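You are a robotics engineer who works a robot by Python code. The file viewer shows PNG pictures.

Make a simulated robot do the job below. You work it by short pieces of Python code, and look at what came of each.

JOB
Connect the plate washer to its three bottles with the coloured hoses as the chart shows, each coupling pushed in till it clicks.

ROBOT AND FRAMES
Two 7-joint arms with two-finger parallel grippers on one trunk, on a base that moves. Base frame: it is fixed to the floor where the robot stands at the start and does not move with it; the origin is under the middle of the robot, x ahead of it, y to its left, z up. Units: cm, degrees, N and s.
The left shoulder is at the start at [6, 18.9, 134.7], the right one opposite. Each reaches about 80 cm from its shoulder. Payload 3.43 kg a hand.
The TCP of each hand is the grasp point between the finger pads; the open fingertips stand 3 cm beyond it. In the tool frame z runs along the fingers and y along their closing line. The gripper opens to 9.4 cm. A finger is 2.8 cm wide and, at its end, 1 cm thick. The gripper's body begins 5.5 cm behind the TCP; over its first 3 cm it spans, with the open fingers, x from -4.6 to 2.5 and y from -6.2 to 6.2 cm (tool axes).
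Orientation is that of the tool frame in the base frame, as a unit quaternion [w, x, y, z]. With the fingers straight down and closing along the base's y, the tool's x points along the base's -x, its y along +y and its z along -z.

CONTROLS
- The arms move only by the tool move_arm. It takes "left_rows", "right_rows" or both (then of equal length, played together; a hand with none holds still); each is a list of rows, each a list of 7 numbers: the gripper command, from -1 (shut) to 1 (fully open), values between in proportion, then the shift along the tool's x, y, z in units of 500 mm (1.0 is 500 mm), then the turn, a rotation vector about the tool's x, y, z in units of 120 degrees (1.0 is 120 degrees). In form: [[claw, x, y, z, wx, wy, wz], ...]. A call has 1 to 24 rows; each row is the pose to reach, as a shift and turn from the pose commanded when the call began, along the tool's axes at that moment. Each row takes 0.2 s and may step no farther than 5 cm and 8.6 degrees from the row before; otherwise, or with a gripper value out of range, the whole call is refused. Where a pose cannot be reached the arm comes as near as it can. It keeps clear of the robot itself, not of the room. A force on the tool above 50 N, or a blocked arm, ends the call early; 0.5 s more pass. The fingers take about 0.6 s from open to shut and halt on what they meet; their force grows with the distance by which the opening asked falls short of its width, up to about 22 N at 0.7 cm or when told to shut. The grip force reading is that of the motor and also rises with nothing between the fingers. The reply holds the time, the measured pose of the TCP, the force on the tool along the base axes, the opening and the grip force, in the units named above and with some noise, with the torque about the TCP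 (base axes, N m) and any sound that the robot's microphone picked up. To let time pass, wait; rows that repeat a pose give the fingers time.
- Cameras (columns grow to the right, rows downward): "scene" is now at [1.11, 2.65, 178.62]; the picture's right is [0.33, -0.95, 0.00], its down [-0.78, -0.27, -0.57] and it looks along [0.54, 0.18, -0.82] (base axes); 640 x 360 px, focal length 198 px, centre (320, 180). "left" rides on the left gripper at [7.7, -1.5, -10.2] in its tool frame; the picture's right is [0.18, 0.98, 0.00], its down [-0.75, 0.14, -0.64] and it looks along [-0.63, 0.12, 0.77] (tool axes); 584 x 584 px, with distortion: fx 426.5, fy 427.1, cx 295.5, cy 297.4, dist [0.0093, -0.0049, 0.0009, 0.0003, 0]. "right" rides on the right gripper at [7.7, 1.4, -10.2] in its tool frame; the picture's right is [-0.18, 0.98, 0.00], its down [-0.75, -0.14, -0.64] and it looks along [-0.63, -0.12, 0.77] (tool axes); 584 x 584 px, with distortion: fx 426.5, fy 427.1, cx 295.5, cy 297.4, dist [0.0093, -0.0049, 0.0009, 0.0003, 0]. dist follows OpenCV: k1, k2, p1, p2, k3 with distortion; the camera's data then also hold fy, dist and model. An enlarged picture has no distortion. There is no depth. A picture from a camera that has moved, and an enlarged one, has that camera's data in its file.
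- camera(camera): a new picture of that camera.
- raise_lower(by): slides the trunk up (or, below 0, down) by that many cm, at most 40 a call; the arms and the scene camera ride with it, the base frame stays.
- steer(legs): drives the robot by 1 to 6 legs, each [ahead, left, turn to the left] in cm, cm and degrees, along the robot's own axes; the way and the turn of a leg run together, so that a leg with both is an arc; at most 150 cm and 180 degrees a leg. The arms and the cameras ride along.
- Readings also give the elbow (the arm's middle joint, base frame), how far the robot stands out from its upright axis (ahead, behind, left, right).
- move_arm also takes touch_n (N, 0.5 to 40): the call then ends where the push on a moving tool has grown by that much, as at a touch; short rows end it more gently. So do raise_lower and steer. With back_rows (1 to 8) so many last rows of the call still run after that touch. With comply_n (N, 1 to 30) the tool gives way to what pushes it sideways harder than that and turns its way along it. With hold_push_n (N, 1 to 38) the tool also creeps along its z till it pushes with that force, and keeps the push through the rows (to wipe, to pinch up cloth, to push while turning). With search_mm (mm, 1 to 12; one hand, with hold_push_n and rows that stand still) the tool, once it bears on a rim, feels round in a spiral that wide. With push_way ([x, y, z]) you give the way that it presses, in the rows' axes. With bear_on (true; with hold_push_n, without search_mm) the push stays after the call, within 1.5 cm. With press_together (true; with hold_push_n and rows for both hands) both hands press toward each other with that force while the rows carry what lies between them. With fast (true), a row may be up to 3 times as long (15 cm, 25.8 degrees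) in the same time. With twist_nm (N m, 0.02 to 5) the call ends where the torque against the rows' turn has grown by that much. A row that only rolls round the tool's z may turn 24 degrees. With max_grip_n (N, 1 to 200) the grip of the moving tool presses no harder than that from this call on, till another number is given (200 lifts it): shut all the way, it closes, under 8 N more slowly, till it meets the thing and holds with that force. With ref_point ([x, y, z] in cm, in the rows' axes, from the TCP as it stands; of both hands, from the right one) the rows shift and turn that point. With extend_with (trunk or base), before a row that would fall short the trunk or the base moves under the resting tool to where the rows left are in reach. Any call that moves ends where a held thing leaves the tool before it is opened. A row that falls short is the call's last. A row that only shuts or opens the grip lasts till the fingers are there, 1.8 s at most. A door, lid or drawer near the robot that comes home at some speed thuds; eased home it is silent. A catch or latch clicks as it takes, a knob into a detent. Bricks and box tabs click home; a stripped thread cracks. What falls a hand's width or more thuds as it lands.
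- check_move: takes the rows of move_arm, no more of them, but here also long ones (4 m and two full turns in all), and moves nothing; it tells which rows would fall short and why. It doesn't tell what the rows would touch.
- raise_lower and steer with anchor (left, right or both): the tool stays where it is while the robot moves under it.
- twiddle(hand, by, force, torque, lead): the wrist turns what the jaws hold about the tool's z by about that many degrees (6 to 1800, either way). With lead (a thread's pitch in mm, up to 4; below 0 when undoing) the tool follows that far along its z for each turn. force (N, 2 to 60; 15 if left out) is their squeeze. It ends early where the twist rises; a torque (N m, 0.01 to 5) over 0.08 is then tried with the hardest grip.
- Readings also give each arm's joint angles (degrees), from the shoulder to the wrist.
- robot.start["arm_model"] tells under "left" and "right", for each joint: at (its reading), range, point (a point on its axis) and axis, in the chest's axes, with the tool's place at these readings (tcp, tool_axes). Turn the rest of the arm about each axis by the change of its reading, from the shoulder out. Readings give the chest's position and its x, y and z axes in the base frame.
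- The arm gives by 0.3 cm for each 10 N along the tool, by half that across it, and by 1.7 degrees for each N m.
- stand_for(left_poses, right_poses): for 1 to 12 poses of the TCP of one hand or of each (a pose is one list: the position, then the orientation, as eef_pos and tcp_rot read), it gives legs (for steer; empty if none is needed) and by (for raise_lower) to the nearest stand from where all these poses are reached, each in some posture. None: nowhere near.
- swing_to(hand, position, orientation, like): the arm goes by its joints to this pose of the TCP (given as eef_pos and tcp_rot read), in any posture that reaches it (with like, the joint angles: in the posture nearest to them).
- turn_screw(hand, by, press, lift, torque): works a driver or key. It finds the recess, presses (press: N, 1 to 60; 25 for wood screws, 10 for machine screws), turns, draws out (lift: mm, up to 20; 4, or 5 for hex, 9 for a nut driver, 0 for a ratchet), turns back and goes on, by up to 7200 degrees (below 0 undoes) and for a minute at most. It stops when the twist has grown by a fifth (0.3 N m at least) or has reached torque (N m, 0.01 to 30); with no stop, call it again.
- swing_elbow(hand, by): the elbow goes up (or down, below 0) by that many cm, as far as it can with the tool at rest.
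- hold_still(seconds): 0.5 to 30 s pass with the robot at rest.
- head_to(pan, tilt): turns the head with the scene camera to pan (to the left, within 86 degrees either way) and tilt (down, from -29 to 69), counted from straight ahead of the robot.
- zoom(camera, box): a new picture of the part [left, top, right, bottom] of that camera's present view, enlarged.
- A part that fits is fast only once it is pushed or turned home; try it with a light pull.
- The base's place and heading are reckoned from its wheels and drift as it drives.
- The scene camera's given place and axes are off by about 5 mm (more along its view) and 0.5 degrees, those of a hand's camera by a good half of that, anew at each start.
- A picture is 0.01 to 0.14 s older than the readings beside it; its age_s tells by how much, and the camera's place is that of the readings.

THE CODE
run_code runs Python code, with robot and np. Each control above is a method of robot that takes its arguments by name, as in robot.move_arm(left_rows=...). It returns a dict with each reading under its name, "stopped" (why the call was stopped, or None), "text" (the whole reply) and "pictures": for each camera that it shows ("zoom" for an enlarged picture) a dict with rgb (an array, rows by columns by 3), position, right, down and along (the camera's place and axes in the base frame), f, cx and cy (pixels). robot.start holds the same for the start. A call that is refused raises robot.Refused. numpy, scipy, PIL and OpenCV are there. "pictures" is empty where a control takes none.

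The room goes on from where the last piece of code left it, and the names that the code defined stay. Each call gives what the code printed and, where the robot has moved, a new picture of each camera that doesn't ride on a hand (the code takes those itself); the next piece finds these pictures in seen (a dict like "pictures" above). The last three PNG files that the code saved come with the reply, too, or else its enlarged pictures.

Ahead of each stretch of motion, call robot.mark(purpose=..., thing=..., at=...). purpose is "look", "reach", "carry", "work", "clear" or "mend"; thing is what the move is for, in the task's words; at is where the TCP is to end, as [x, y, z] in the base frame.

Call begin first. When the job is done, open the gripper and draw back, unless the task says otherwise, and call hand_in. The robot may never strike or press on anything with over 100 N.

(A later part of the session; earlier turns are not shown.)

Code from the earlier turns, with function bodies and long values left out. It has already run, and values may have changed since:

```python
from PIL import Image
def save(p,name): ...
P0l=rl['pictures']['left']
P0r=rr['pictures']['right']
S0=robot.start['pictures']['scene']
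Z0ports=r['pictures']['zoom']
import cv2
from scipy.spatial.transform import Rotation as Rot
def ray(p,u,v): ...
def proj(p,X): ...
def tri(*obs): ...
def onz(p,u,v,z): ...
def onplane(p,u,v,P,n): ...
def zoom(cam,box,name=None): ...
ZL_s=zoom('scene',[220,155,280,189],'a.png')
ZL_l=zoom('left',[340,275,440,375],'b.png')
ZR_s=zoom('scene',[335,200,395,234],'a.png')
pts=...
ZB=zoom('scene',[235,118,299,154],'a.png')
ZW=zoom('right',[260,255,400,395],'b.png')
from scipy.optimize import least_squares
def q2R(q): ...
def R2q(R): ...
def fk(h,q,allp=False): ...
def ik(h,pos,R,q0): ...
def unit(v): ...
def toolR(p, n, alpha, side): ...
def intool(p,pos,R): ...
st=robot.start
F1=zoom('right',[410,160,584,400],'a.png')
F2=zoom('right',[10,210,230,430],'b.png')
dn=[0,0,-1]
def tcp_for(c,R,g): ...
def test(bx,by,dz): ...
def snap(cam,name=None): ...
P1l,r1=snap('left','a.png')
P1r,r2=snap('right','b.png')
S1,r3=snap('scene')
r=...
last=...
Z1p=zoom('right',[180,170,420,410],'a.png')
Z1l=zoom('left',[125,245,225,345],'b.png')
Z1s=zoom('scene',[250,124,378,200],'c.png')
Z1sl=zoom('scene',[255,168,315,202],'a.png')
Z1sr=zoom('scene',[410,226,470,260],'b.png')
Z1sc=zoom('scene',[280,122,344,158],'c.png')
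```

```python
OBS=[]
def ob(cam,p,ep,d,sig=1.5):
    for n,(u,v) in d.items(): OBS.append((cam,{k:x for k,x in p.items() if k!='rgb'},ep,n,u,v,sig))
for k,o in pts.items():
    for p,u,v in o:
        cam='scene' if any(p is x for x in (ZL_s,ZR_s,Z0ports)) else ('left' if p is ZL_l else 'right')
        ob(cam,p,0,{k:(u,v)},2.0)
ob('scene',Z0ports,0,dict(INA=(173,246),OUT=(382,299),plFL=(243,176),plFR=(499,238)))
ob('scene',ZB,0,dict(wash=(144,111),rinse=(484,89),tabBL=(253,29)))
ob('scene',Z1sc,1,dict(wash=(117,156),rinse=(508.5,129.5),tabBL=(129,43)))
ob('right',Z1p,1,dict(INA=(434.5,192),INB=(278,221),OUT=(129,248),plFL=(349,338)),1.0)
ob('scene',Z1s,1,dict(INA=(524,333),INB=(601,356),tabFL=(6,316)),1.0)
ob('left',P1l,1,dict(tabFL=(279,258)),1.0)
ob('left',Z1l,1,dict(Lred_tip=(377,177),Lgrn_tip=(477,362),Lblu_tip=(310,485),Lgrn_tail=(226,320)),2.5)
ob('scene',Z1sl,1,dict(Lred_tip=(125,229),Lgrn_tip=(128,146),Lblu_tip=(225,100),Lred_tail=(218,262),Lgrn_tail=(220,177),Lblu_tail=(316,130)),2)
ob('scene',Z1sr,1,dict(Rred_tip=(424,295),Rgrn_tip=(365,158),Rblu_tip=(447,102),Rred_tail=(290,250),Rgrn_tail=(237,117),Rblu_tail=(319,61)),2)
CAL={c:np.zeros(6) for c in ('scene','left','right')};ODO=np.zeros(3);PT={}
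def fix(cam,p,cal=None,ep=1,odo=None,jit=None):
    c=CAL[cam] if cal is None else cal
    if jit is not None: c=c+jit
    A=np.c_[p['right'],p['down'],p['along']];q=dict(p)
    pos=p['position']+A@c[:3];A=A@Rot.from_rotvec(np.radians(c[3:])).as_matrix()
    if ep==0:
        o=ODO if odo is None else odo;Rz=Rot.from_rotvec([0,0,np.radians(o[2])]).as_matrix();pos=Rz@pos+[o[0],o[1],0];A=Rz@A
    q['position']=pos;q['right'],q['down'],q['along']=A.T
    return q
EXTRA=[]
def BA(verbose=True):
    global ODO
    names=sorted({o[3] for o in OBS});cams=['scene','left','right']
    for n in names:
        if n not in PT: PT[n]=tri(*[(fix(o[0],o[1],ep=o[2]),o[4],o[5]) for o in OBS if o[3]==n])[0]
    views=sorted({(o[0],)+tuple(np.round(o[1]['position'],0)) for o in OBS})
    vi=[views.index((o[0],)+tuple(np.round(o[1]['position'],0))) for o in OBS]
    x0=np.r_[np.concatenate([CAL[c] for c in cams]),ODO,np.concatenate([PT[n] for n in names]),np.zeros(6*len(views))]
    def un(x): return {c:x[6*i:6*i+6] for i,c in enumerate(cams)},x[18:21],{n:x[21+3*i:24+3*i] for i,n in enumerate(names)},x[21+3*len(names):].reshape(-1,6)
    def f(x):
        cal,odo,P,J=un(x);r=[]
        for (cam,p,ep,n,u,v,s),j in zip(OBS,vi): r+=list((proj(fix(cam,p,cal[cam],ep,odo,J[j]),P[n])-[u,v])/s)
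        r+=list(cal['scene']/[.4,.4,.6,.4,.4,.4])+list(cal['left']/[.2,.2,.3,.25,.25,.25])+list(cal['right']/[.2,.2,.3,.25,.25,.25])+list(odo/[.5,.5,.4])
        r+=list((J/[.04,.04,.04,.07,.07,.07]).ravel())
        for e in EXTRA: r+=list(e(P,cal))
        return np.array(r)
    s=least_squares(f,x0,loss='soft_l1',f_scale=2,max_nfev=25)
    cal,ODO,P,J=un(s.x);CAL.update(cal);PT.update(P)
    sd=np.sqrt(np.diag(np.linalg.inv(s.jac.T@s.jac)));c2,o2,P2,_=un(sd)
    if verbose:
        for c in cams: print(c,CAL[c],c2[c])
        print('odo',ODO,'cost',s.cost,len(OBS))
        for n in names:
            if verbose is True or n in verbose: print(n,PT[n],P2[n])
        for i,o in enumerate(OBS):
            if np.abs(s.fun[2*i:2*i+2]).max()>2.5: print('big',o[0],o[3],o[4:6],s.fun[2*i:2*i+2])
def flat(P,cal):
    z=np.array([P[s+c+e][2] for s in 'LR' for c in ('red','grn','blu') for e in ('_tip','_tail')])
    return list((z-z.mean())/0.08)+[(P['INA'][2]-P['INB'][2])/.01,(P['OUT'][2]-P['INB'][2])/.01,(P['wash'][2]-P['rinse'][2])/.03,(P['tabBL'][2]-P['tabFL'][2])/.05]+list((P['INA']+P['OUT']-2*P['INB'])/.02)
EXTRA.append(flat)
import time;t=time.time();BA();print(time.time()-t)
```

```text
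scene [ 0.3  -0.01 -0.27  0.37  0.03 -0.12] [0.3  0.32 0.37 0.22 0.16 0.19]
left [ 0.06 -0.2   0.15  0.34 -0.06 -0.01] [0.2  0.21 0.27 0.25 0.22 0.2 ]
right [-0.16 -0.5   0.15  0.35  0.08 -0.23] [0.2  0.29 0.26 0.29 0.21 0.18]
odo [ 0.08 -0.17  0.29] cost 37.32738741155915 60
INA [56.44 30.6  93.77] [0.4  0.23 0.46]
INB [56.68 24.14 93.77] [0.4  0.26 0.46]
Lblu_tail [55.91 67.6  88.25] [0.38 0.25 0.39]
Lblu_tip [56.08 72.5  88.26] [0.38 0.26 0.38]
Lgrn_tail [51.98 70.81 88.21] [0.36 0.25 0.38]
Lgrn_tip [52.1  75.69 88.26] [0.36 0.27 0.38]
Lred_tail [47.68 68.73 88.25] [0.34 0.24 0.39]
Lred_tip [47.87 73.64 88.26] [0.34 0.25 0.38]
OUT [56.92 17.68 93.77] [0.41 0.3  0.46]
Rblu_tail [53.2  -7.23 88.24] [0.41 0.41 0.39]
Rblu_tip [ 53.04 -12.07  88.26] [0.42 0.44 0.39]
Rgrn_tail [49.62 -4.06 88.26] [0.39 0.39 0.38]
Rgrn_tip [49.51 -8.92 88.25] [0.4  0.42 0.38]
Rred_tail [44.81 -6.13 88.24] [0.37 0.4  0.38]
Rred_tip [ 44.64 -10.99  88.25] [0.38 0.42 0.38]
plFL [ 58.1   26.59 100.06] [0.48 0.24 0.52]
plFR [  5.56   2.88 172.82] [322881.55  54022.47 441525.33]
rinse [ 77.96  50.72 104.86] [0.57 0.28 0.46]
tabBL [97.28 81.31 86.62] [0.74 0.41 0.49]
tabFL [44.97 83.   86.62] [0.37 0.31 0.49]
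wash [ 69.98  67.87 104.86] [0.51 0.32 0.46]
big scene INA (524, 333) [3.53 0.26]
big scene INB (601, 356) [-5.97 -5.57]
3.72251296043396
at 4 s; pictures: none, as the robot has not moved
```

```python
OBS[:]=[o for o in OBS if not(o[3]=='plFR' or (o[3]=='INB' and o[4]==601))];PT.pop('plFR')
BA(['INA','INB','OUT','Lblu_tip','Lblu_tail','Rblu_tip','Rblu_tail','wash','rinse','tabFL'])
zt=PT['tabFL'][2]+.2
print('wash bottom corner',onz(fix('scene',Z1sl),425,50,zt),'top corner',onz(fix('scene',Z1sc),118,330,zt+14),onz(fix('scene',Z1s),145,103,zt+14))
print('washer FR',onz(fix('right',P0r,ep=0),368,239,zt+.5),'waste',onz(fix('right',ZW,ep=0),80,55,zt),onz(fix('right',ZW,ep=0),375,42,zt))
from scipy.spatial.transform import Slerp,RotationSpline
from scipy.interpolate import CubicSpline,PchipInterpolator
GR={'left':9.4,'right':9.4}
def claw(w): return float(np.clip(w/9.4*2-1,-1,1))
def pose(h): return np.array(last[h+'_eef_pos'],float),q2R(last[h+'_tcp_rot'])
def rows_from(h,poses,ws,base=None):
    p0,R0=pose(h) if base is None else base
    return [[claw(w)]+[float(a) for a in R0.T@(p-p0)/50]+[float(a) for a in np.degrees(Rot.from_matrix(R0.T@R).as_rotvec())/120] for (p,R),w in zip(poses,ws)]
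def path(h,way,n=None,ds=3.5,da=7.0,base=None):
    W=[pose(h) if base is None else base]+[(np.array(p,float),R) for p,R in way]
    L=[max(np.linalg.norm(b[0]-a[0])/ds,np.degrees(Rot.from_matrix(a[1].T@b[1]).magnitude())/da,1e-3) for a,b in zip(W,W[1:])]
    s=np.r_[0,np.cumsum(L)]
    if n is None: n=int(np.ceil(s[-1]))+1
    ps=PchipInterpolator(s,np.array([w[0] for w in W]));rs=Slerp(s,Rot.from_matrix([w[1] for w in W]))
    v=np.ones(n)
    if n>3: v[0]=.55;v[-1]=.45
    u=np.clip(np.cumsum(v)/v.sum()*s[-1],0,s[-1])
    return [(ps(x),rs(x).as_matrix()) for x in u]
def upd(r,show=True):
    global last
    last=r
    if show:
        print('stopped:',r['stopped'])
        print('\n'.join(l for l in r['text'].split('\n') if not l.startswith(('trunk','stands','chest axes','head','robot x')) and 'elbow' not in l))
    return r
def mk(ways,w=None,n=None,**kw):
    w=w or {}
    if n is None: n=min(24,max(len(path(h,x,**kw)) for h,x in ways.items()))
    out={}
    for h,x in ways.items():
        tw=w.get(h,GR[h])
        out[h+'_rows']=rows_from(h,path(h,x,n=n,**kw),[tw]*n)
    return out
def go(rows,**kw):
    r=robot.move_arm(**rows,**kw)
    for k,v in rows.items(): GR[k[:-5]]=(v[-1][0]+1)/2*9.4
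    return upd(r)
def grasp_pose(tip,tail,side,alpha=10,zaxis=None,back=2.85,depth=2.3):
    p=tip-tail;p[2]=0;p=unit(p);R=toolR(p,dn,alpha,side);c=tip-p*back
    if zaxis is not None:c[2]=zaxis
    return c-R[:,2]*depth,R
gl=grasp_pose(PT['Lblu_tip'],PT['Lblu_tail'],1);gr=grasp_pose(PT['Rblu_tip'],PT['Rblu_tail'],-1)
print(gl[0],gr[0])
rows=mk({'left':[(gl[0]-gl[1][:,2]*7+[-1.5,0,0],gl[1])],'right':[(gr[0]-gr[1][:,2]*7+[-1.5,0,0],gr[1])]},w={'left':3.6,'right':3.6})
print(len(rows['left_rows']));print(robot.check_move(**rows)['text'])
for p,R in path('right',[(gr[0]-gr[1][:,2]*7+[-1.5,0,0],gr[1])]): print(p)
```

```text
scene [ 0.27 -0.27 -0.55  0.53  0.07  0.03] [0.29 0.34 0.36 0.22 0.15 0.18]
left [-0.05  0.1  -0.   -0.07 -0.08 -0.06] [0.19 0.18 0.26 0.21 0.22 0.2 ]
right [ 0.06 -0.23  0.06  0.2   0.07 -0.07] [0.18 0.21 0.25 0.24 0.21 0.17]
odo [-0.07 -0.07  0.2 ] cost 7.51994009589175 58
INA [56.91 30.88 93.86] [0.35 0.22 0.4 ]
INB [57.14 24.39 93.86] [0.36 0.25 0.4 ]
Lblu_tail [56.14 67.57 89.05] [0.35 0.25 0.37]
Lblu_tip [56.32 72.45 89.06] [0.35 0.26 0.36]
OUT [57.37 17.9  93.86] [0.36 0.28 0.4 ]
Rblu_tail [53.08 -7.04 89.04] [0.37 0.39 0.37]
Rblu_tip [ 52.9  -11.84  89.06] [0.38 0.42 0.37]
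rinse [ 77.47  50.38 106.16] [0.52 0.26 0.42]
tabFL [45.07 82.78 87.77] [0.34 0.3  0.45]
wash [ 69.64  67.4  106.16] [0.47 0.3  0.42]
wash bottom corner [62.99 64.97 87.97] top corner [ 62.8   64.93 101.97] [ 66.06  74.19 101.97]
washer FR [58.45  3.55 88.47] waste [61.36 -9.15 87.97] [62.6   0.77 87.97]
[56.2  69.21 91.32] [53.02 -8.59 91.33]
15
every row is in reach
[ 41.19  26.12 118.55]
[ 41.97  23.63 117.04]
[ 42.74  21.14 115.53]
[ 43.51  18.65 114.01]
[ 44.28  16.16 112.5 ]
[ 45.05  13.67 110.99]
[ 45.82  11.18 109.48]
[ 46.59   8.69 107.97]
[ 47.36   6.2  106.46]
[ 48.14   3.71 104.95]
[ 48.91   1.21 103.43]
[ 49.68  -1.28 101.92]
[ 50.45  -3.77 100.41]
[51.22 -6.26 98.9 ]
[51.57 -7.38 98.22]
at 4 s; pictures: scene
```

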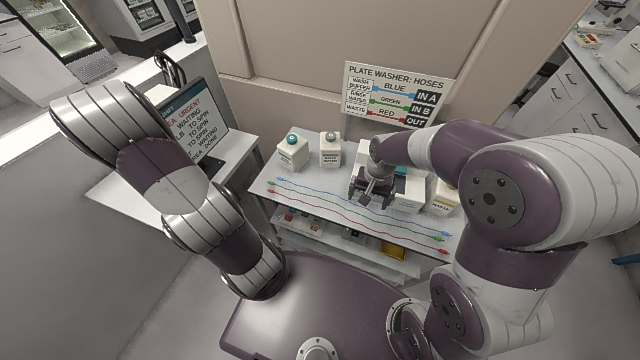

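```python
def grasp_pose(tip,tail,side,alpha=10,roll=0,zaxis=None,back=2.85,depth=2.3):
    p=tip-tail;p[2]=0;p=unit(p);R=toolR(p,[np.sin(np.radians(roll)),0,-np.cos(np.radians(roll))],alpha,side);c=tip-p*back
    if zaxis is not None:c[2]=zaxis
    return c-R[:,2]*depth,R
gl=grasp_pose(PT['Lblu_tip'],PT['Lblu_tail'],1,alpha=0,roll=6);gr=grasp_pose(PT['Rblu_tip'],PT['Rblu_tail'],-1,alpha=8)
pl=gl[0]-gl[1][:,2]*6;pr_=gr[0]-gr[1][:,2]*6
rows=mk({'left':[(pl,gl[1])],'right':[(pr_,gr[1])]},w={'left':3.4,'right':3.4})
robot.mark(purpose='reach',thing='both couplings of the blue hose',at=[float(a) for a in gr[0]])
go(rows)
P2l,_=snap('left','a.png');P2r,_=snap('right','b.png');Z2=zoom('scene',[250,110,490,270],'c.png')
```

```text
stopped: None
time: 8.4
left_eef_pos: [55.21, 69.65, 97.44]
left_tcp_rot: [0.039, 0.719, 0.693, 0.036]
left_ft_force: [0.6, -0.6, -0.4]
left_torque: [0.0, -0.01, -0.02]
left_gripper_width: 3.46
left_gripper_force: 0.0
left_joint angles: [27.5, 54.7, 11.4, 82.4, 7.3, 26.3, -125.9]
right_eef_pos: [53.04, -7.96, 97.09]
right_tcp_rot: [0.048, 0.718, 0.693, -0.052]
right_ft_force: [0.3, -0.5, -0.4]
right_torque: [0.01, 0.01, -0.01]
right_gripper_width: 3.43
right_gripper_force: 0.0
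right_joint angles: [21.0, 53.1, 11.0, 88.9, -18.0, 25.4, 87.3]
left joints allow a turn about the tool's z of: [40.0, -290.0]
right joints allow a turn about the tool's z of: [80.0, -260.0]
chest position: [6.23, 29.76, 126.8]
at 8 s; pictures: scene, a.png, b.png, c.png
```

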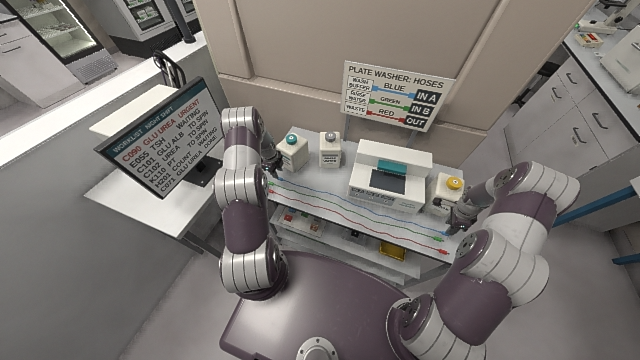

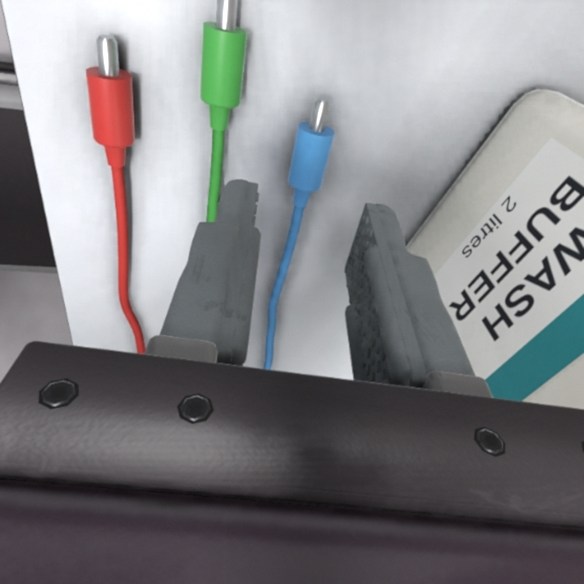

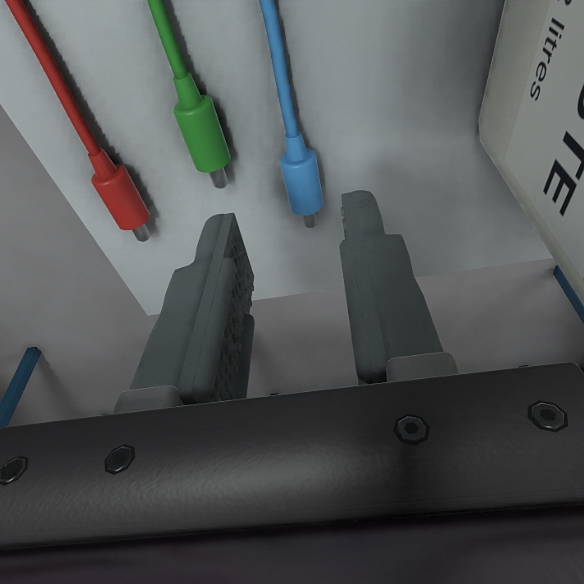

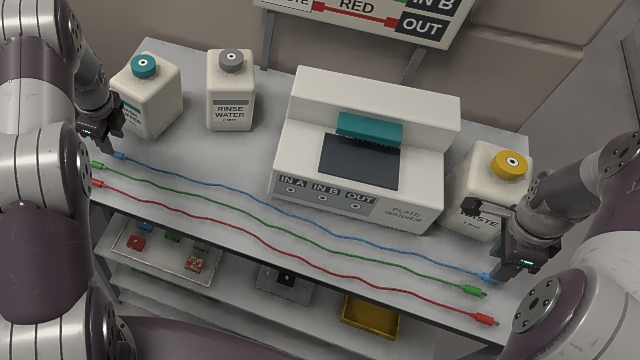

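```python
Z2l=zoom('left',[70,0,410,340],'a.png');Z2r=zoom('right',[80,50,400,370],'b.png');Z2p=zoom('scene',[345,172,409,208],'c.png')
st2=last
```

```text
at 8 s; pictures: a.png, b.png, c.png
```

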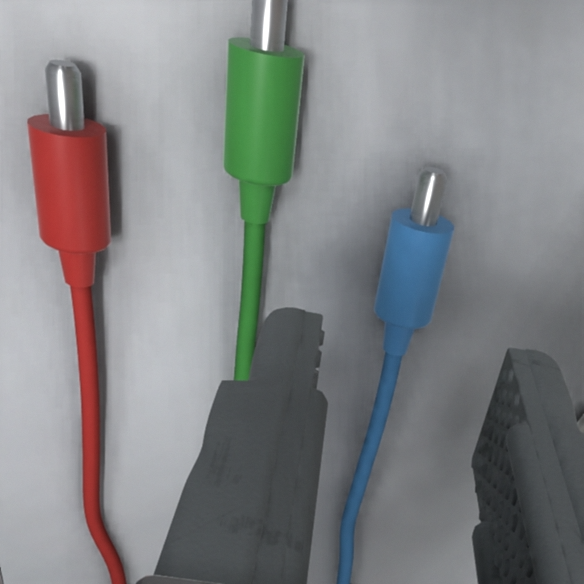

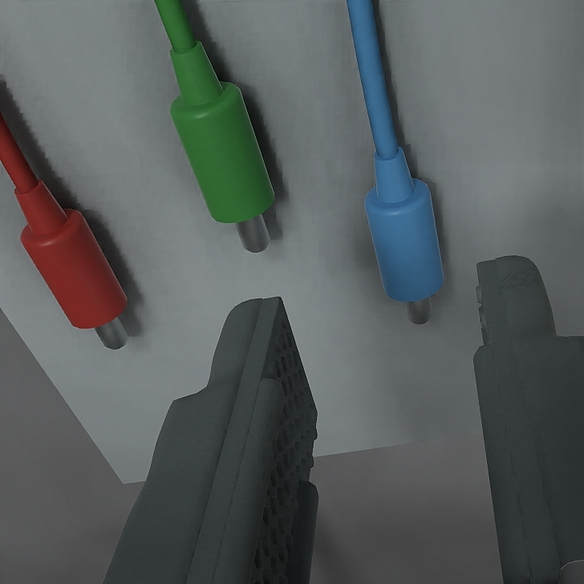

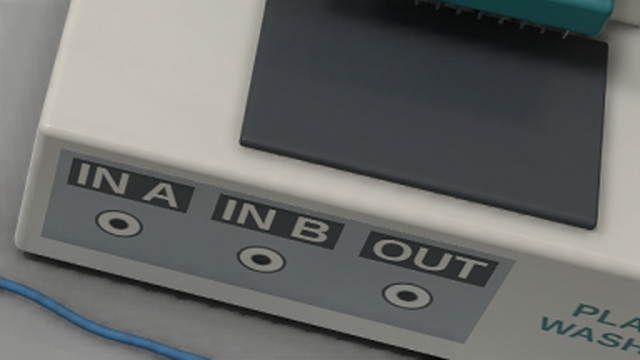

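```python
Z2lb=zoom('left',[210,90,410,290],'a.png');Z2rb=zoom('right',[195,110,395,310],'b.png');Z2w=zoom('scene',[425,166,489,202],'c.png')
```

```text
at 8 s; pictures: a.png, b.png, c.png
```

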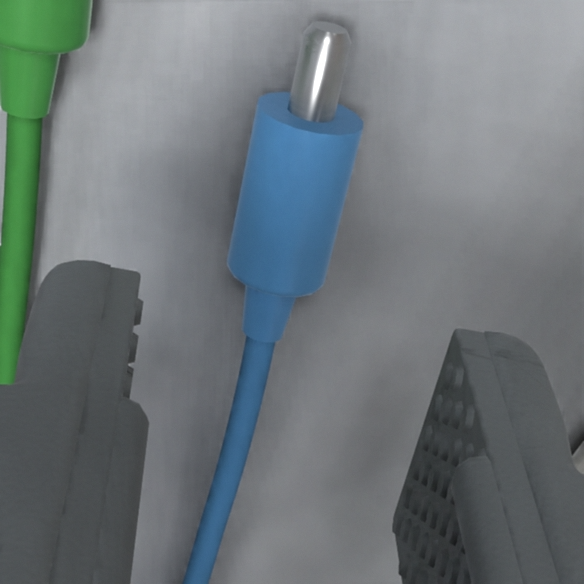

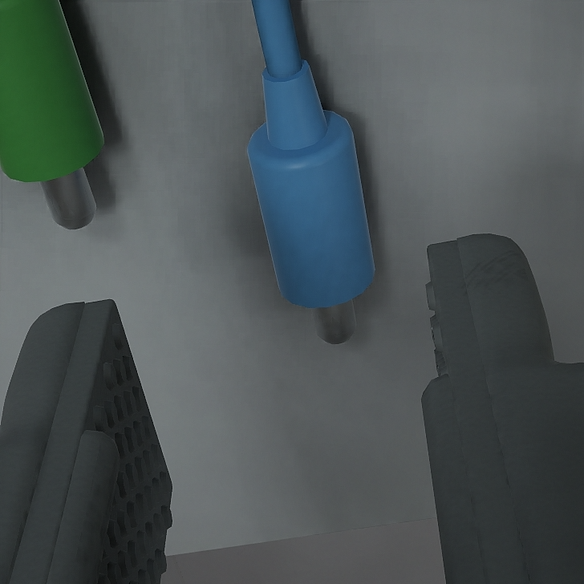

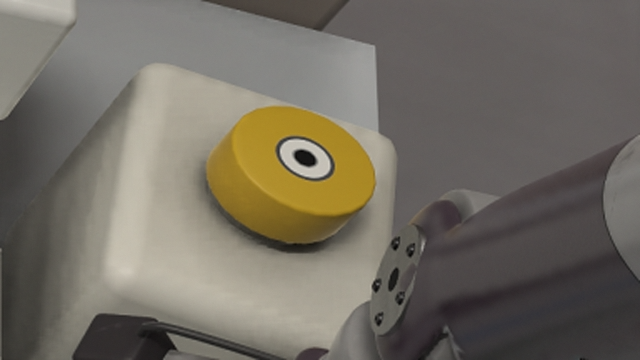

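```python
ob('left',Z2lb,1,dict(Lblu_tip=(327,25),Lblu_tail=(262.5,335)),2.5)
ob('left',Z2l,1,dict(Lred_tip=(62,62),Lred_tail=(80,283),Lgrn_tail=(255,220)),2)
ob('right',Z2rb,1,dict(Rblu_tip=(337,336),Rblu_tail=(285.5,71)),2.5)
ob('right',Z2r,1,dict(Rgrn_tip=(259,247),Rgrn_tail=(186,48),Rred_tip=(117,344),Rred_tail=(30,188)),2)
ob('scene',Z2p,1,dict(INA=(118.5,224),INB=(261,259.5),OUT=(408,296.5),plFL=(241,142)),1.2)
XN=['pad']
PT['pad']=np.array([1.4,0.1,2.8])
def it(p,s,h): return intool({k:x for k,x in p.items() if k!='rgb'},s[h+'_eef_pos'],q2R(s[h+'_tcp_rot']))
def nominal(p,h):
    # camera in the tool frame, from averaged readings
    q={k:x for k,x in p.items() if k!='rgb'};q.update(NOM[h]);return q
NOM={}
for h,ps in dict(left=[(P0l,st),(P2l,st2)],right=[(P0r,st),(P2r,st2)]).items():
    qs=[it(p,s,h) for p,s in ps]
    for q in qs: print(h,q['position'],q['right']*100,q['along']*100)
    NOM[h]={k:np.mean([q[k] for q in qs],0) for k in('position','right','down','along')}
PADS=[('right',F1,9.41,1,1,196,43),('right',F1,9.41,-1,1,192,228),('right',F2,9.41,1,-1,371,46),('right',F2,9.41,-1,-1,446,206),
('right',Z2rb,3.43,1,1,427,246),('right',Z2rb,3.43,1,-1,114,299),('right',Z2rb,3.43,-1,-1,172,484),
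('left',Z2lb,3.46,1,-1,140,272),('left',Z2lb,3.46,1,1,455,329),('left',Z2lb,3.46,-1,1,394,516),
('left',P0l,9.39,1,-1,164,168),('left',P0l,9.39,1,1,451,218),('left',P0l,9.39,-1,1,422,279)]
def pads(P,cal):
    a,d,z=P['pad'];r=[(a-1.38)/.03,(d-.05)/.1,(z-2.9)/.2]
    for h,p,w,sx,sy,u,v in PADS:
        r+=list((proj(fix(h,nominal(p,h),cal[h]),[sx*a,sy*(w/2+d),z])-[u,v])/(3 if p['f']>600 else 1.5))
    return r
EXTRA.append(pads)
import inspect
def BA(verbose=True):
    global ODO
    names=sorted({o[3] for o in OBS}|set(XN));cams=['scene','left','right']
    for n in names:
        if n not in PT: PT[n]=tri(*[(fix(o[0],o[1],ep=o[2]),o[4],o[5]) for o in OBS if o[3]==n])[0]
    views=sorted({(o[0],)+tuple(np.round(o[1]['position'],0)) for o in OBS})
    vi=[views.index((o[0],)+tuple(np.round(o[1]['position'],0))) for o in OBS]
    x0=np.r_[np.concatenate([CAL[c] for c in cams]),ODO,np.concatenate([PT[n] for n in names]),np.zeros(6*len(views))]
    def un(x): return {c:x[6*i:6*i+6] for i,c in enumerate(cams)},x[18:21],{n:x[21+3*i:24+3*i] for i,n in enumerate(names)},x[21+3*len(names):].reshape(-1,6)
    def f(x):
        cal,odo,P,J=un(x);r=[]
        for (cam,p,ep,n,u,v,s),j in zip(OBS,vi): r+=list((proj(fix(cam,p,cal[cam],ep,odo,J[j]),P[n])-[u,v])/s)
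        r+=list(cal['scene']/[.4,.4,.6,.4,.4,.4])+list(cal['left']/[.2,.2,.3,.25,.25,.25])+list(cal['right']/[.2,.2,.3,.25,.25,.25])+list(odo/[.5,.5,.4])
        r+=list((J/[.04,.04,.04,.07,.07,.07]).ravel())
        for e in EXTRA: r+=list(e(P,cal))
        return np.array(r)
    s=least_squares(f,x0,loss='soft_l1',f_scale=2,max_nfev=12)
    cal,ODO,P,J=un(s.x);CAL.update(cal);PT.update(P)
    sd=np.sqrt(np.diag(np.linalg.inv(s.jac.T@s.jac)));c2,o2,P2,_=un(sd)
    if verbose:
        for c in cams: print(c,CAL[c],c2[c])
        print('odo',ODO,'cost',s.cost,len(OBS))
        for n in names:
            if verbose is True or n in verbose: print(n,PT[n],P2[n])
        for i,o in enumerate(OBS):
            if np.abs(s.fun[2*i:2*i+2]).max()>2.5: print('big',o[0],o[3],o[4:6],s.fun[2*i:2*i+2])
ob('scene',Z2w,1,dict(waste=(305,158.5)),1.2);PT['waste']=np.array([67,-4,106.])
EXTRA.append(lambda P,cal:[(P['waste'][2]-P['wash'][2])/.03])
BA();print(np.array(pads(PT,CAL)))
for h,p,a,b,X in [('left',Z2lb,(259,104),(364,126),PT['Lblu_tip']+[0,-1.2,0]),('right',Z2rb,(279,287),(375,265),PT['Rblu_tip']+[0,1.2,0])]:
    p=fix(h,p);o,d1=ray(p,*a);_,d2=ray(p,*b);print('dia',np.linalg.norm(d1-d2)*np.linalg.norm(X-o))
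print('face',onz(fix('left',Z2lb),311,113,PT['Lblu_tip'][2]))
```

```text
left [  7.89  -1.56 -10.17] [18.28 98.32 -0.22] [-62.92  11.86  76.82]
left [  7.47  -1.59 -10.08] [18.31 98.31 -0.16] [-63.07  11.88  76.7 ]
right [  7.91   1.39 -10.15] [-18.2   98.33  -0.04] [-63.05 -11.64  76.74]
right [  7.81   1.21 -10.31] [-18.58  98.26  -0.03] [-63.05 -11.91  76.7 ]
scene [ 0.34 -0.28 -0.43  0.53  0.06  0.01] [0.23 0.33 0.16 0.2  0.13 0.09]
left [-0.19  0.04 -0.07 -0.12 -0.05 -0.12] [0.04 0.09 0.13 0.13 0.13 0.16]
right [ 0.21 -0.2   0.04  0.22 -0.06 -0.17] [0.04 0.1  0.12 0.15 0.14 0.11]
odo [-0.02 -0.07  0.21] cost 35.493657121122126 74
INA [56.94 30.88 93.83] [0.1  0.07 0.2 ]
INB [57.18 24.38 93.83] [0.1  0.07 0.2 ]
Lblu_tail [56.2  67.47 89.07] [0.07 0.07 0.17]
Lblu_tip [56.36 72.35 89.08] [0.07 0.07 0.18]
Lgrn_tail [52.25 70.67 89.03] [0.07 0.07 0.17]
Lgrn_tip [52.38 75.54 89.07] [0.09 0.07 0.18]
Lred_tail [47.98 68.6  89.03] [0.07 0.07 0.17]
Lred_tip [48.17 73.48 89.05] [0.07 0.06 0.17]
OUT [57.42 17.89 93.83] [0.1  0.08 0.2 ]
Rblu_tail [53.17 -7.06 89.04] [0.06 0.09 0.18]
Rblu_tip [ 52.98 -11.84  89.07] [0.07 0.1  0.18]
Rgrn_tail [49.64 -3.9  89.04] [0.07 0.08 0.17]
Rgrn_tip [49.49 -8.7  89.05] [0.07 0.09 0.17]
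Rred_tail [44.85 -5.94 89.04] [0.07 0.08 0.17]
Rred_tip [ 44.64 -10.73  89.07] [0.08 0.09 0.17]
pad [1.39 0.14 2.95] [0.02 0.02 0.14]
plFL [ 58.73  26.85 100.01] [0.21 0.07 0.3 ]
rinse [ 77.36  50.28 106.31] [0.3  0.15 0.33]
tabBL [97.19 80.87 87.76] [0.35 0.24 0.31]
tabFL [45.11 82.69 87.76] [0.17 0.13 0.31]
wash [ 69.53  67.23 106.32] [0.28 0.2  0.33]
waste [ 67.44  -5.21 106.34] [0.31 0.34 0.33]
big scene waste (305, 158.5) [6.59 0.73]
[ 0.19  0.87  0.25 -0.25  1.1  -0.3  -2.76  0.87 -0.49  0.75  0.44  0.87  0.34 -0.24  0.38 -0.26  1.04 -0.5   0.29  1.   -0.22  0.78  0.84  1.03
 -0.28 -1.19 -0.78 -1.48  0.12]
dia 1.56598707001264
dia 1.5987034836711589
face [56.4  71.09 89.08]
at 8 s; pictures: none, as the robot has not moved
```

```python
for p in (S0,S1,Z2,seen['scene']): print(p['position'],p['along']*100)
for h,s in (('left',-1),('right',1)):
    al=unit([-.6303,-s*.1182,.7673]);ri=unit([-s*.1843,.9829,0]);ri=unit(ri-al*(ri@al))
    NOM[h]=dict(position=np.array([7.7,s*1.45,-10.2]),right=ri,along=al,down=np.cross(al,ri))
def tcp_from_cam(p,h):
    N=NOM[h];R=np.c_[p['right'],p['down'],p['along']]@np.c_[N['right'],N['down'],N['along']].T
    R=Rot.from_matrix(R).as_matrix()
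    return p['position']-R@N['position'],R
print('left',tcp_from_cam(P1l,'left')[0]-[26.59,81.23,115.55],tcp_from_cam(P2l,'left')[0]-pl, np.array(st2['left_eef_pos'])-pl)
print('right',tcp_from_cam(P1r,'right')[0]-[40.77,27.49,119.38],tcp_from_cam(P2r,'right')[0]-pr_, np.array(st2['right_eef_pos'])-pr_)
for h in('left','right'): print(fk(h,st2[h+'_joint angles'])[0]+st2['chest position'],st2[h+'_eef_pos'])
def BA(verbose=True):
    global ODO
    names=sorted({o[3] for o in OBS}|set(XN));cams=['scene','left','right']
    for n in names:
        if n not in PT: PT[n]=tri(*[(fix(o[0],o[1],ep=o[2]),o[4],o[5]) for o in OBS if o[3]==n])[0]
    views=sorted({(o[0],)+tuple(np.round(o[1]['position'],1)) for o in OBS})
    vi=[views.index((o[0],)+tuple(np.round(o[1]['position'],1))) for o in OBS]
    x0=np.r_[np.concatenate([CAL[c] for c in cams]),ODO,np.concatenate([PT[n] for n in names]),np.zeros(6*len(views))]
    def un(x): return {c:x[6*i:6*i+6] for i,c in enumerate(cams)},x[18:21],{n:x[21+3*i:24+3*i] for i,n in enumerate(names)},x[21+3*len(names):].reshape(-1,6)
    def f(x):
        cal,odo,P,J=un(x);r=[]
        for (cam,p,ep,n,u,v,s),j in zip(OBS,vi): r+=list((proj(fix(cam,p,cal[cam],ep,odo,J[j]),P[n])-[u,v])/s)
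        r+=list(cal['scene']/[.4,.4,.6,.4,.4,.4])+list(cal['left']/[.2,.2,.3,.25,.25,.25])+list(cal['right']/[.2,.2,.3,.25,.25,.25])+list(odo/[.5,.5,.4])
        r+=list((J/JS).ravel())
        for e in EXTRA: r+=list(e(P,cal))
        return np.array(r)
    s=least_squares(f,x0,max_nfev=6)
    cal,ODO,P,J=un(s.x);CAL.update(cal);PT.update(P)
    sd=np.sqrt(np.diag(np.linalg.inv(s.jac.T@s.jac)));c2,o2,P2,_=un(sd)
    if verbose:
        for c in cams: print(c,CAL[c],c2[c])
        print('odo',ODO,'cost',s.cost,len(OBS))
        for n in names:
            if verbose is True or n in verbose: print(n,PT[n],P2[n])
        for i,o in enumerate(OBS):
            if np.abs(s.fun[2*i:2*i+2]).max()>2.5: print('big',o[0],o[3],o[4:6],s.fun[2*i:2*i+2])
JS=np.array([.07,.07,.07,.08,.08,.08])
BA()
```

```text
[  1.11   2.65 178.62] [ 53.89  18.5  -82.18]
[  7.03  32.25 170.65] [ 53.94  18.41 -82.16]
[  7.32  32.09 170.65] [ 53.8   18.49 -82.24]
[  7.32  32.09 170.65] [ 53.8   18.49 -82.24]
left [-0.13  0.06 -0.08] [-0.26 -0.21  0.  ] [-0.14  0.01  0.13]
right [-0.02  0.05 -0.  ] [-0.25  0.01 -0.09] [-0.01 -0.12 -0.19]
[55.17 69.59 97.73] [55.21, 69.65, 97.44]
[53.02 -7.86 97.35] [53.04, -7.96, 97.09]
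scene [ 0.35 -0.25 -0.41  0.5   0.14  0.04] [0.23 0.3  0.17 0.18 0.13 0.1 ]
left [-0.28  0.06  0.12 -0.06 -0.13 -0.03] [0.04 0.09 0.13 0.14 0.14 0.16]
right [ 0.06 -0.21  0.06  0.21 -0.08 -0.17] [0.04 0.09 0.12 0.15 0.14 0.11]
odo [-0.1   0.03  0.17] cost 17.603138817321767 74
INA [56.86 30.74 93.83] [0.13 0.08 0.23]
INB [57.1  24.25 93.83] [0.13 0.08 0.23]
Lblu_tail [56.15 67.34 89.01] [0.08 0.08 0.17]
Lblu_tip [56.31 72.2  89.03] [0.08 0.08 0.18]
Lgrn_tail [52.22 70.53 88.98] [0.08 0.08 0.17]
Lgrn_tip [52.36 75.38 89.02] [0.1  0.08 0.18]
Lred_tail [47.95 68.48 88.99] [0.08 0.08 0.17]
Lred_tip [48.16 73.35 89.  ] [0.08 0.07 0.17]
OUT [57.33 17.76 93.83] [0.13 0.09 0.23]
Rblu_tail [53.06 -7.16 89.  ] [0.08 0.1  0.18]
Rblu_tip [ 52.87 -11.96  89.02] [0.08 0.11 0.18]
Rgrn_tail [49.52 -4.   89.01] [0.08 0.09 0.17]
Rgrn_tip [49.38 -8.81 89.02] [0.08 0.1  0.17]
Rred_tail [44.73 -6.04 89.01] [0.08 0.09 0.17]
Rred_tip [ 44.52 -10.83  89.04] [0.09 0.1  0.17]
pad [1.37 0.09 2.79] [0.01 0.02 0.13]
plFL [58.72 26.71 99.91] [0.22 0.08 0.31]
rinse [ 77.44  50.17 106.09] [0.3  0.16 0.33]
tabBL [97.11 80.61 87.73] [0.35 0.24 0.31]
tabFL [45.11 82.53 87.73] [0.18 0.14 0.31]
wash [ 69.62  67.16 106.09] [0.28 0.21 0.33]
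waste [ 67.5   -5.2  106.09] [0.3  0.2  0.33]
at 8 s; pictures: none, as the robot has not moved
```

```python
for i in range(3):
    r=robot.hold_still(seconds=0.5);upd(r,False)
    a,_=snap('left');b,_=snap('right');c,_=snap('scene')
    print(r['time'],r['left_eef_pos'],tcp_from_cam(a,'left')[0],r['right_eef_pos'],tcp_from_cam(b,'right')[0],c['position'],a['along']*100,c['along']*100)
print(pl,pr_,tcp_from_cam(P2l,'left')[0],tcp_from_cam(P2r,'right')[0])
```

```text
8.9 [55.23, 69.65, 97.43] [55.09 69.42 97.31] [53.05, -7.96, 97.09] [52.81 -7.83 97.18] [  7.34  32.09 170.65] [ 17.58 -63.93 -74.86] [ 53.8   18.49 -82.24]
9.4 [55.23, 69.65, 97.44] [55.1  69.42 97.31] [53.04, -7.96, 97.09] [52.81 -7.82 97.18] [  7.33  32.09 170.65] [ 17.58 -63.93 -74.86] [ 53.8   18.49 -82.24]
9.9 [55.23, 69.65, 97.44] [55.09 69.42 97.31] [53.04, -7.96, 97.09] [52.81 -7.82 97.18] [  7.33  32.09 170.65] [ 17.58 -63.93 -74.86] [ 53.8   18.49 -82.24]
[55.35 69.64 97.31] [53.05 -7.84 97.28] [55.08 69.42 97.31] [52.8  -7.83 97.19]
at 10 s; pictures: scene
```

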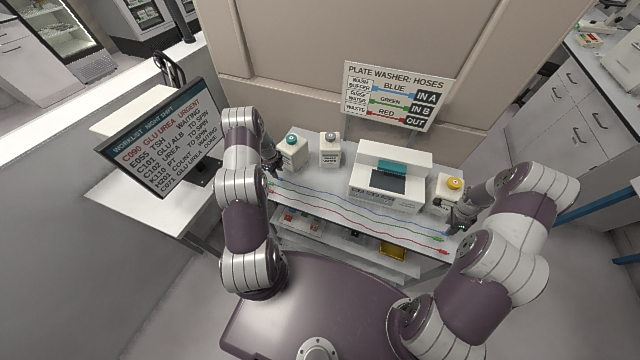

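```python
def pose(h):
    p=robot.camera(camera=h)['pictures'][h];return tcp_from_cam(p,h)
_pc={}
def pose(h):
    key=(h,last['time'])
    if key not in _pc: _pc[key]=tcp_from_cam(robot.camera(camera=h)['pictures'][h],h)
    return _pc[key]
ZA=89.0;ZT=88.2
def low(R,w): return min((R@[sx*1.38,sy*(w/2+.6),2.95])[2] for sx in(1,-1) for sy in (1,-1))
def at_contact(g,w):
    p,R=g;dz=(ZT-low(R,w))-p[2];return p+R[:,2]*dz/R[2,2],R
l=fix('left',Z2lb);r_=fix('right',Z2rb)
gl=at_contact(grasp_pose(onz(l,327,25,ZA),onz(l,262.5,335,ZA),1,alpha=0,roll=6,back=2.9),3.0)
gr=at_contact(grasp_pose(onz(r_,337,336,ZA),onz(r_,285.5,71,ZA),-1,alpha=8,back=2.95),3.0)
print(gl[0],gr[0])
def down(h,g,w=3.0):
    p,R=g
    return rows_from(h,[(p-R[:,2]*d,R) for d in [4,2,.8,.45,.3,.2,.1,0,-.1,-.2,-.3,-.4]],[w]*12)
robot.mark(purpose='reach',thing='both couplings of the blue hose',at=[float(a) for a in gr[0]])
go(dict(left_rows=down('left',gl),right_rows=down('right',gr)),touch_n=2.5)
print(pose('left')[0]-gl[0],pose('right')[0]-gr[0])
Z3l=zoom('left',[210,130,410,330],'a.png');Z3r=zoom('right',[195,130,395,330],'b.png')
```

```text
[55.98 69.31 91.35] [52.98 -8.73 91.31]
stopped: stopped in row 11 (right hand): the force on the tool changed by as much as was asked; the commanded pose now lies on the row's line, as far along as the tool got
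time: 14.2
left_eef_pos: [56.18, 69.44, 91.2]
left_tcp_rot: [0.034, 0.72, 0.692, 0.036]
left_ft_force: [0.2, 0.2, 0.0]
left_torque: [0.02, 0.01, -0.01]
left_gripper_width: 3.03
left_gripper_force: 0.2
left_joint angles: [26.6, 65.0, 11.7, 74.1, 6.3, 24.0, -124.4]
right_eef_pos: [53.29, -8.68, 91.2]
right_tcp_rot: [0.048, 0.719, 0.692, -0.048]
right_ft_force: [-0.4, 0.0, -0.6]
right_torque: [-0.01, 0.03, -0.01]
right_gripper_width: 3.07
right_gripper_force: 0.0
right_joint angles: [22.0, 62.4, 12.3, 81.5, -19.8, 22.0, 88.4]
left joints allow a turn about the tool's z of: [40.0, -290.0]
right joints allow a turn about the tool's z of: [80.0, -260.0]
chest position: [6.25, 29.75, 126.79]
stopped in row 11 (right hand): the force on the tool changed by as much as was asked; the commanded pose now lies on the row's line, as far along as the tool got
[ 0.2  -0.05 -0.12] [ 0.16  0.07 -0.09]
at 14 s; pictures: scene, a.png, b.png
```

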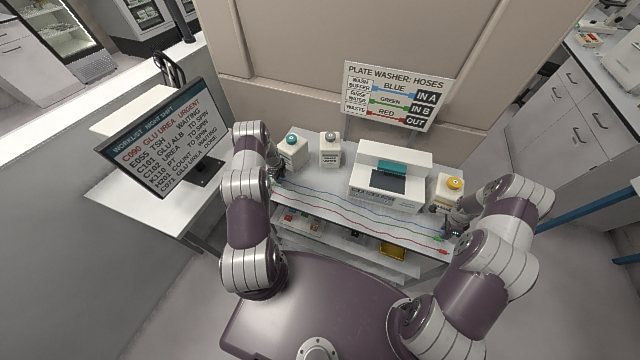

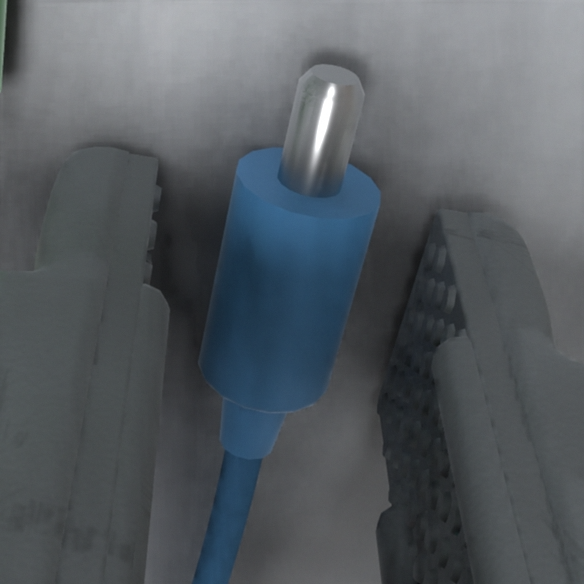

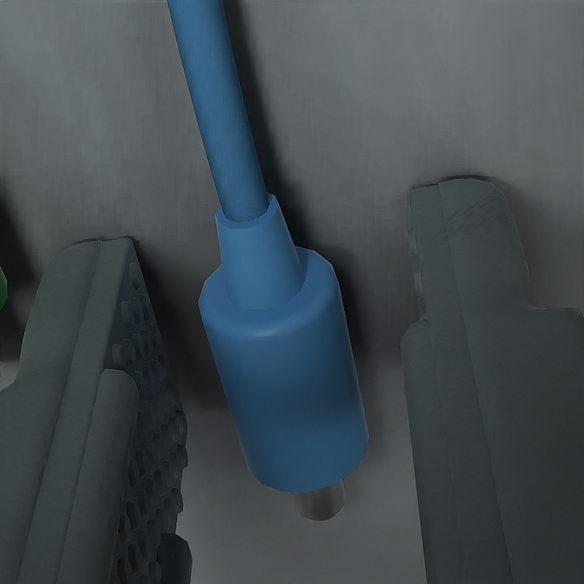

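```python
print('lowest',[pose(h)[0][2]+low(pose(h)[1],3.0) for h in('left','right')])
ob('left',Z3l,1,dict(Lblu_tip=(332,76),Lblu_tail=(246,444)),2.5)
ob('right',Z3r,1,dict(Rblu_tail=(246.5,207)),2.5)
robot.mark(purpose='reach',thing='both couplings of the blue hose',at=last['right_eef_pos'])
z=[-1,0,0,0,0,0,0]
go(dict(left_rows=[z,z],right_rows=[z,z]))
Z4l=zoom('left',[230,135,390,295],'a.png');Z4r=zoom('right',[215,170,375,330],'b.png')
```

```text
lowest [np.float64(88.08650394972413), np.float64(88.10819554431782)]
stopped: None
time: 15.0
left_eef_pos: [56.19, 69.42, 91.19]
left_tcp_rot: [0.034, 0.716, 0.696, 0.035]
left_ft_force: [0.2, 0.4, -0.7]
left_mean force: [0.26, 0.05, 0.22]
left_torque: [0.01, 0.0, -0.02]
left_gripper_width: 1.49
left_gripper_force: 21.7
left_joint angles: [26.6, 65.0, 11.7, 74.1, 6.2, 24.0, -123.7]
right_eef_pos: [53.25, -8.75, 91.14]
right_tcp_rot: [0.047, 0.719, 0.692, -0.049]
right_ft_force: [0.3, 0.1, -0.2]
right_mean force: [-0.14, 0.05, -0.21]
right_torque: [0.0, 0.02, 0.01]
right_gripper_width: 1.48
right_gripper_force: 22.3
right_joint angles: [22.0, 62.3, 12.4, 81.6, -19.9, 22.0, 88.5]
left joints allow a turn about the tool's z of: [40.0, -290.0]
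right joints allow a turn about the tool's z of: [80.0, -260.0]
chest position: [6.25, 29.75, 126.79]
at 15 s; pictures: scene, a.png, b.png
```

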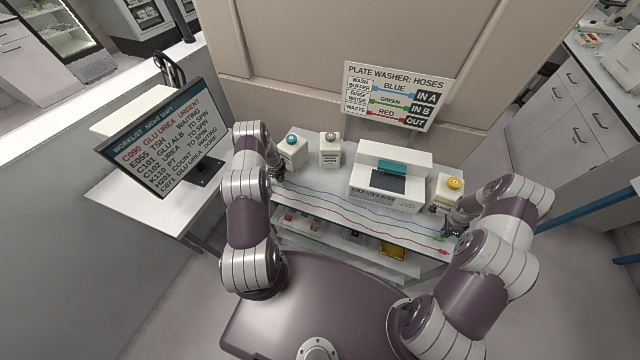

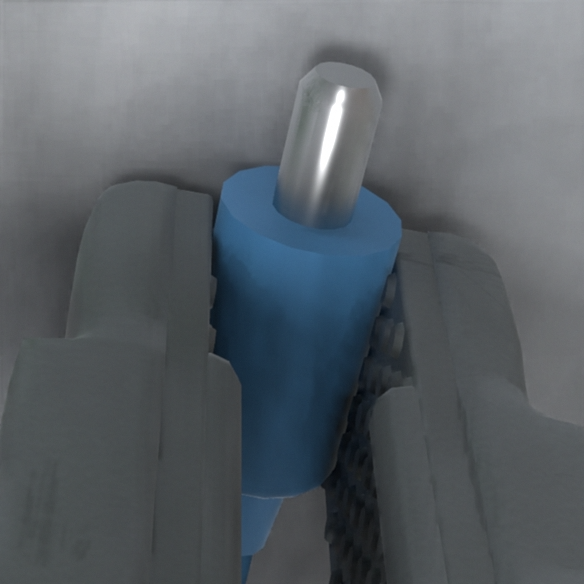

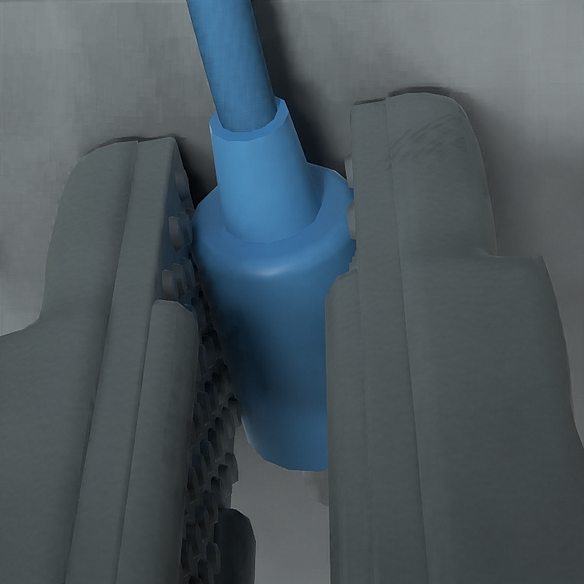

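```python
ZT=88.05;ZA=88.85
EXTRA.append(lambda P,cal:[(P['Rblu_tip'][2]-(91.2-0.08-P['pad'][2]-.19+.8))/.08])
BA(['INA','INB','OUT','wash','rinse','pad','Rblu_tip'])
def camT(p,h): return fix(h,nominal(p,h))
def draw_plug(p,tip,d,img=None):
    img=p['rgb'].copy() if img is None else img
    a=unit(np.cross(d,[.3,.5,.8]));b=np.cross(d,a)
    for s,r in [(0,.2),(.15,.35),(1.2,.35),(1.2,.8),(3.65,.8),(3.8,.42),(4.8,.3)]:
        P=np.array([proj(p,tip-d*s+r*(a*np.cos(t)+b*np.sin(t))) for t in np.linspace(0,2*np.pi,40)])
        cv2.polylines(img,[np.round(P*16).astype(np.int32)],True,(255,255,0),1,cv2.LINE_AA,4)
    return img
def show_plug(p,h,name):
    c=camT(p,h);c['rgb']=p['rgb'];Image.fromarray(draw_plug(c,*HELD[h])).save(name)
HELD={}
pL,RL=pose('left');pR,RR=pose('right');za=PT['Rblu_tip'][2]
t=RL.T@(onz(fix('left',Z4l),343,75,za)-pL);f=RL.T@(onz(fix('left',Z4l),311,210,za)-pL);print(t,f)
HELD['left']=(t,np.array([1.,0,0]))
tl=RR.T@(onz(fix('right',Z4r),249,119,za)-pR);d=unit([-np.cos(np.radians(7.8)),0,np.sin(np.radians(7.8))]);print(tl,tl+4.8*d)
HELD['right']=(tl+4.8*d,d)
show_plug(Z4l,'left','a.png');show_plug(Z4r,'right','b.png')
hd=lambda a:np.array([np.cos(np.radians(a)),np.sin(np.radians(a)),0])
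def place(h,tip,p,n):
    t,d=HELD[h];p=unit(p);n=np.array(n,float);n=unit(n-p*(n@p))
    nt=unit(np.array([0,0,1.])-d*d[2])
    R=np.c_[p,n,np.cross(p,n)]@np.c_[d,nt,np.cross(d,nt)].T
    return np.array(tip)-R@t,R
def handpts(h,w):
    g=lambda xs,ys,zs:np.array([[x,y,z] for x in xs for y in ys for z in zs])
    N=NOM[h];A=np.c_[N['right'],N['down'],N['along']]
    return dict(finger=g([-1.4,1.4],[-w/2-1.5,w/2+1.5],[-5,-2,0,3]),body=g([-4.6,-1,2.5],[-6.2,-3,0,3,6.2],[-5.5,-9,-13]),cam=N['position']+g([-2.2,2.2],[-2.2,2.2],[.3,-2.5])@A.T,wrist=g([-4,4],[-4,4],[-16,-22]))
def sdbox(P,c,half,yaw):
    Q=(P-np.array(c))@Rot.from_rotvec([0,0,np.radians(yaw)]).as_matrix();q=np.abs(Q)-half
    return np.linalg.norm(np.maximum(q,0),axis=1)+np.minimum(q.max(1),0)
BOX=dict(table=([70,33,83],[28,51,5],0),washer=([70,20,94],[12.6,17,6],2),wash=([69.6,67.2,95],[5.3,5.3,7.2],-27),washcap=([69.6,67.2,104],[2.6,2.6,2.1],-27),
 rinse=([77.4,50.2,95],[5.3,5.3,7.2],17),rinsecap=([77.4,50.2,104],[2.6,2.6,2.1],0),waste=([67.5,-5.2,95],[5.3,5.3,7.2],-7),wastecap=([67.5,-5.2,104],[2.6,2.6,2.1],0))
def clear(h,poses,w=1.5,held=True):
    hp=handpts(h,w)
    if held: t,d=HELD[h];hp['plug']=np.array([t,t-d*4.8])
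    res={}
    for i,(p,R) in enumerate(poses):
        for k,P in hp.items():
            for b,x in BOX.items():
                m=sdbox(P@R.T+p,*x).min()
                if m<3 and m<res.get((k,b),(9,0))[0]: res[(k,b)]=(round(float(m),1),i)
    print(h,res)
def swing_path(h,pend,Rend,mids,n=24,lift=.0):
    # tool z swings in one plane while the roll runs alongside
    p0,R0=pose(h)
    ax=np.cross(R0[:,2],Rend[:,2]);ang=np.arctan2(np.linalg.norm(ax),R0[:,2]@Rend[:,2]);ax=unit(ax)
    roll=Rot.from_matrix((Rot.from_rotvec(ax*ang).as_matrix()@R0).T@Rend).as_rotvec()[2]
    v=np.ones(n);v[0]=.55;v[-1]=.45;u=np.cumsum(v)/v.sum()
    ps=PchipInterpolator([0]+[m[0] for m in mids]+[1],np.array([p0]+[m[1] for m in mids]+[pend]))
    a,b=lift if isinstance(lift,tuple) else (lift,1)
    ur=np.clip((u-a)/(b-a),0,1)
    return [(ps(min(x,1)),Rot.from_rotvec(ax*ang*y).as_matrix()@R0@Rot.from_rotvec([0,0,roll*y]).as_matrix()) for x,y in zip(u,ur)]
pw=unit(np.cross(PT['INA']-PT['OUT'],[0,0,1]));print('washer dir',pw,np.degrees(np.arctan2(pw[1],pw[0])))
up=np.array([0,0,1.])
eL=place('left',PT['wash']+up*8-hd(17)*1.5,dn,hd(17));eR=place('right',PT['INA']-pw*2+up*4.5,pw,dn)
PLs=swing_path('left',*eL,[(.2,pL+[-2,0,7]),(.65,[58,66,111])],lift=.06)
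Rm=Rot.from_rotvec([0,0,np.radians(8)]).as_matrix()@RR
PRs=swing_path('right',*eR,[(.2,pR+[-1.5,4,6]),(.65,[50.5,18,101])],lift=.1)
clear('left',PLs);clear('right',PRs)
for h,e,X in(('left',eL,PT['wash']),('right',eR,PT['INA'])): print(e[0],proj(camT(P2l,h),e[1].T@(X-e[0])))
rows=dict(left_rows=rows_from('left',PLs,[0]*24),right_rows=rows_from('right',PRs,[0]*24))
print(robot.check_move(**rows)['text'])
```

```text
scene [ 0.33 -0.25 -0.31  0.5   0.18  0.08] [0.23 0.3  0.15 0.18 0.13 0.09]
left [-0.27  0.05  0.13 -0.1  -0.17 -0.  ] [0.04 0.09 0.12 0.13 0.13 0.16]
right [ 0.06 -0.2   0.08  0.23 -0.09 -0.15] [0.04 0.09 0.12 0.14 0.14 0.11]
odo [-0.11  0.04  0.16] cost 20.47818554961302 77
INA [56.86 30.72 93.84] [0.12 0.08 0.22]
INB [57.09 24.23 93.84] [0.12 0.07 0.22]
OUT [57.32 17.75 93.84] [0.12 0.08 0.22]
Rblu_tip [ 52.88 -11.96  88.97] [0.07 0.09 0.14]
pad [1.37 0.08 2.78] [0.01 0.02 0.13]
rinse [ 77.49  50.13 106.04] [0.3  0.15 0.32]
wash [ 69.7   67.12 106.04] [0.28 0.2  0.32]
[2.85 0.   2.27] [ 1.64 -0.    2.27]
[ 1.8  -0.01  2.03] [-2.95 -0.01  2.68]
washer dir [ 1.    0.04 -0.  ] 2.020154524860553
left {('finger', 'table'): (0.9, 0), ('body', 'wash'): (1.3, 0), ('plug', 'table'): (1.8, 0)}
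right {('finger', 'table'): (0.9, 0), ('body', 'waste'): (2.6, 0), ('cam', 'washer'): (1.3, 0), ('plug', 'table'): (1.8, 0), ('plug', 'washer'): (2.2, 23)}
[ 66.1   66.01 116.88] [ 408.11 -247.71]
[ 51.58  30.54 100.6 ] [310.77 262.58]
left hand would fall short: row 13, 14, 15, 16, 17, 18, 19, 20, 21, 22, 23, 24 (row 13: joint 3, 7 at its end (1 is at the shoulder); short by 1.3 cm and 7.0 degrees; another posture of the arm reaches the last pose; with extend_with the robot looks for a place from which the rows are in reach)
at 15 s; pictures: scene, a.png, b.png
```

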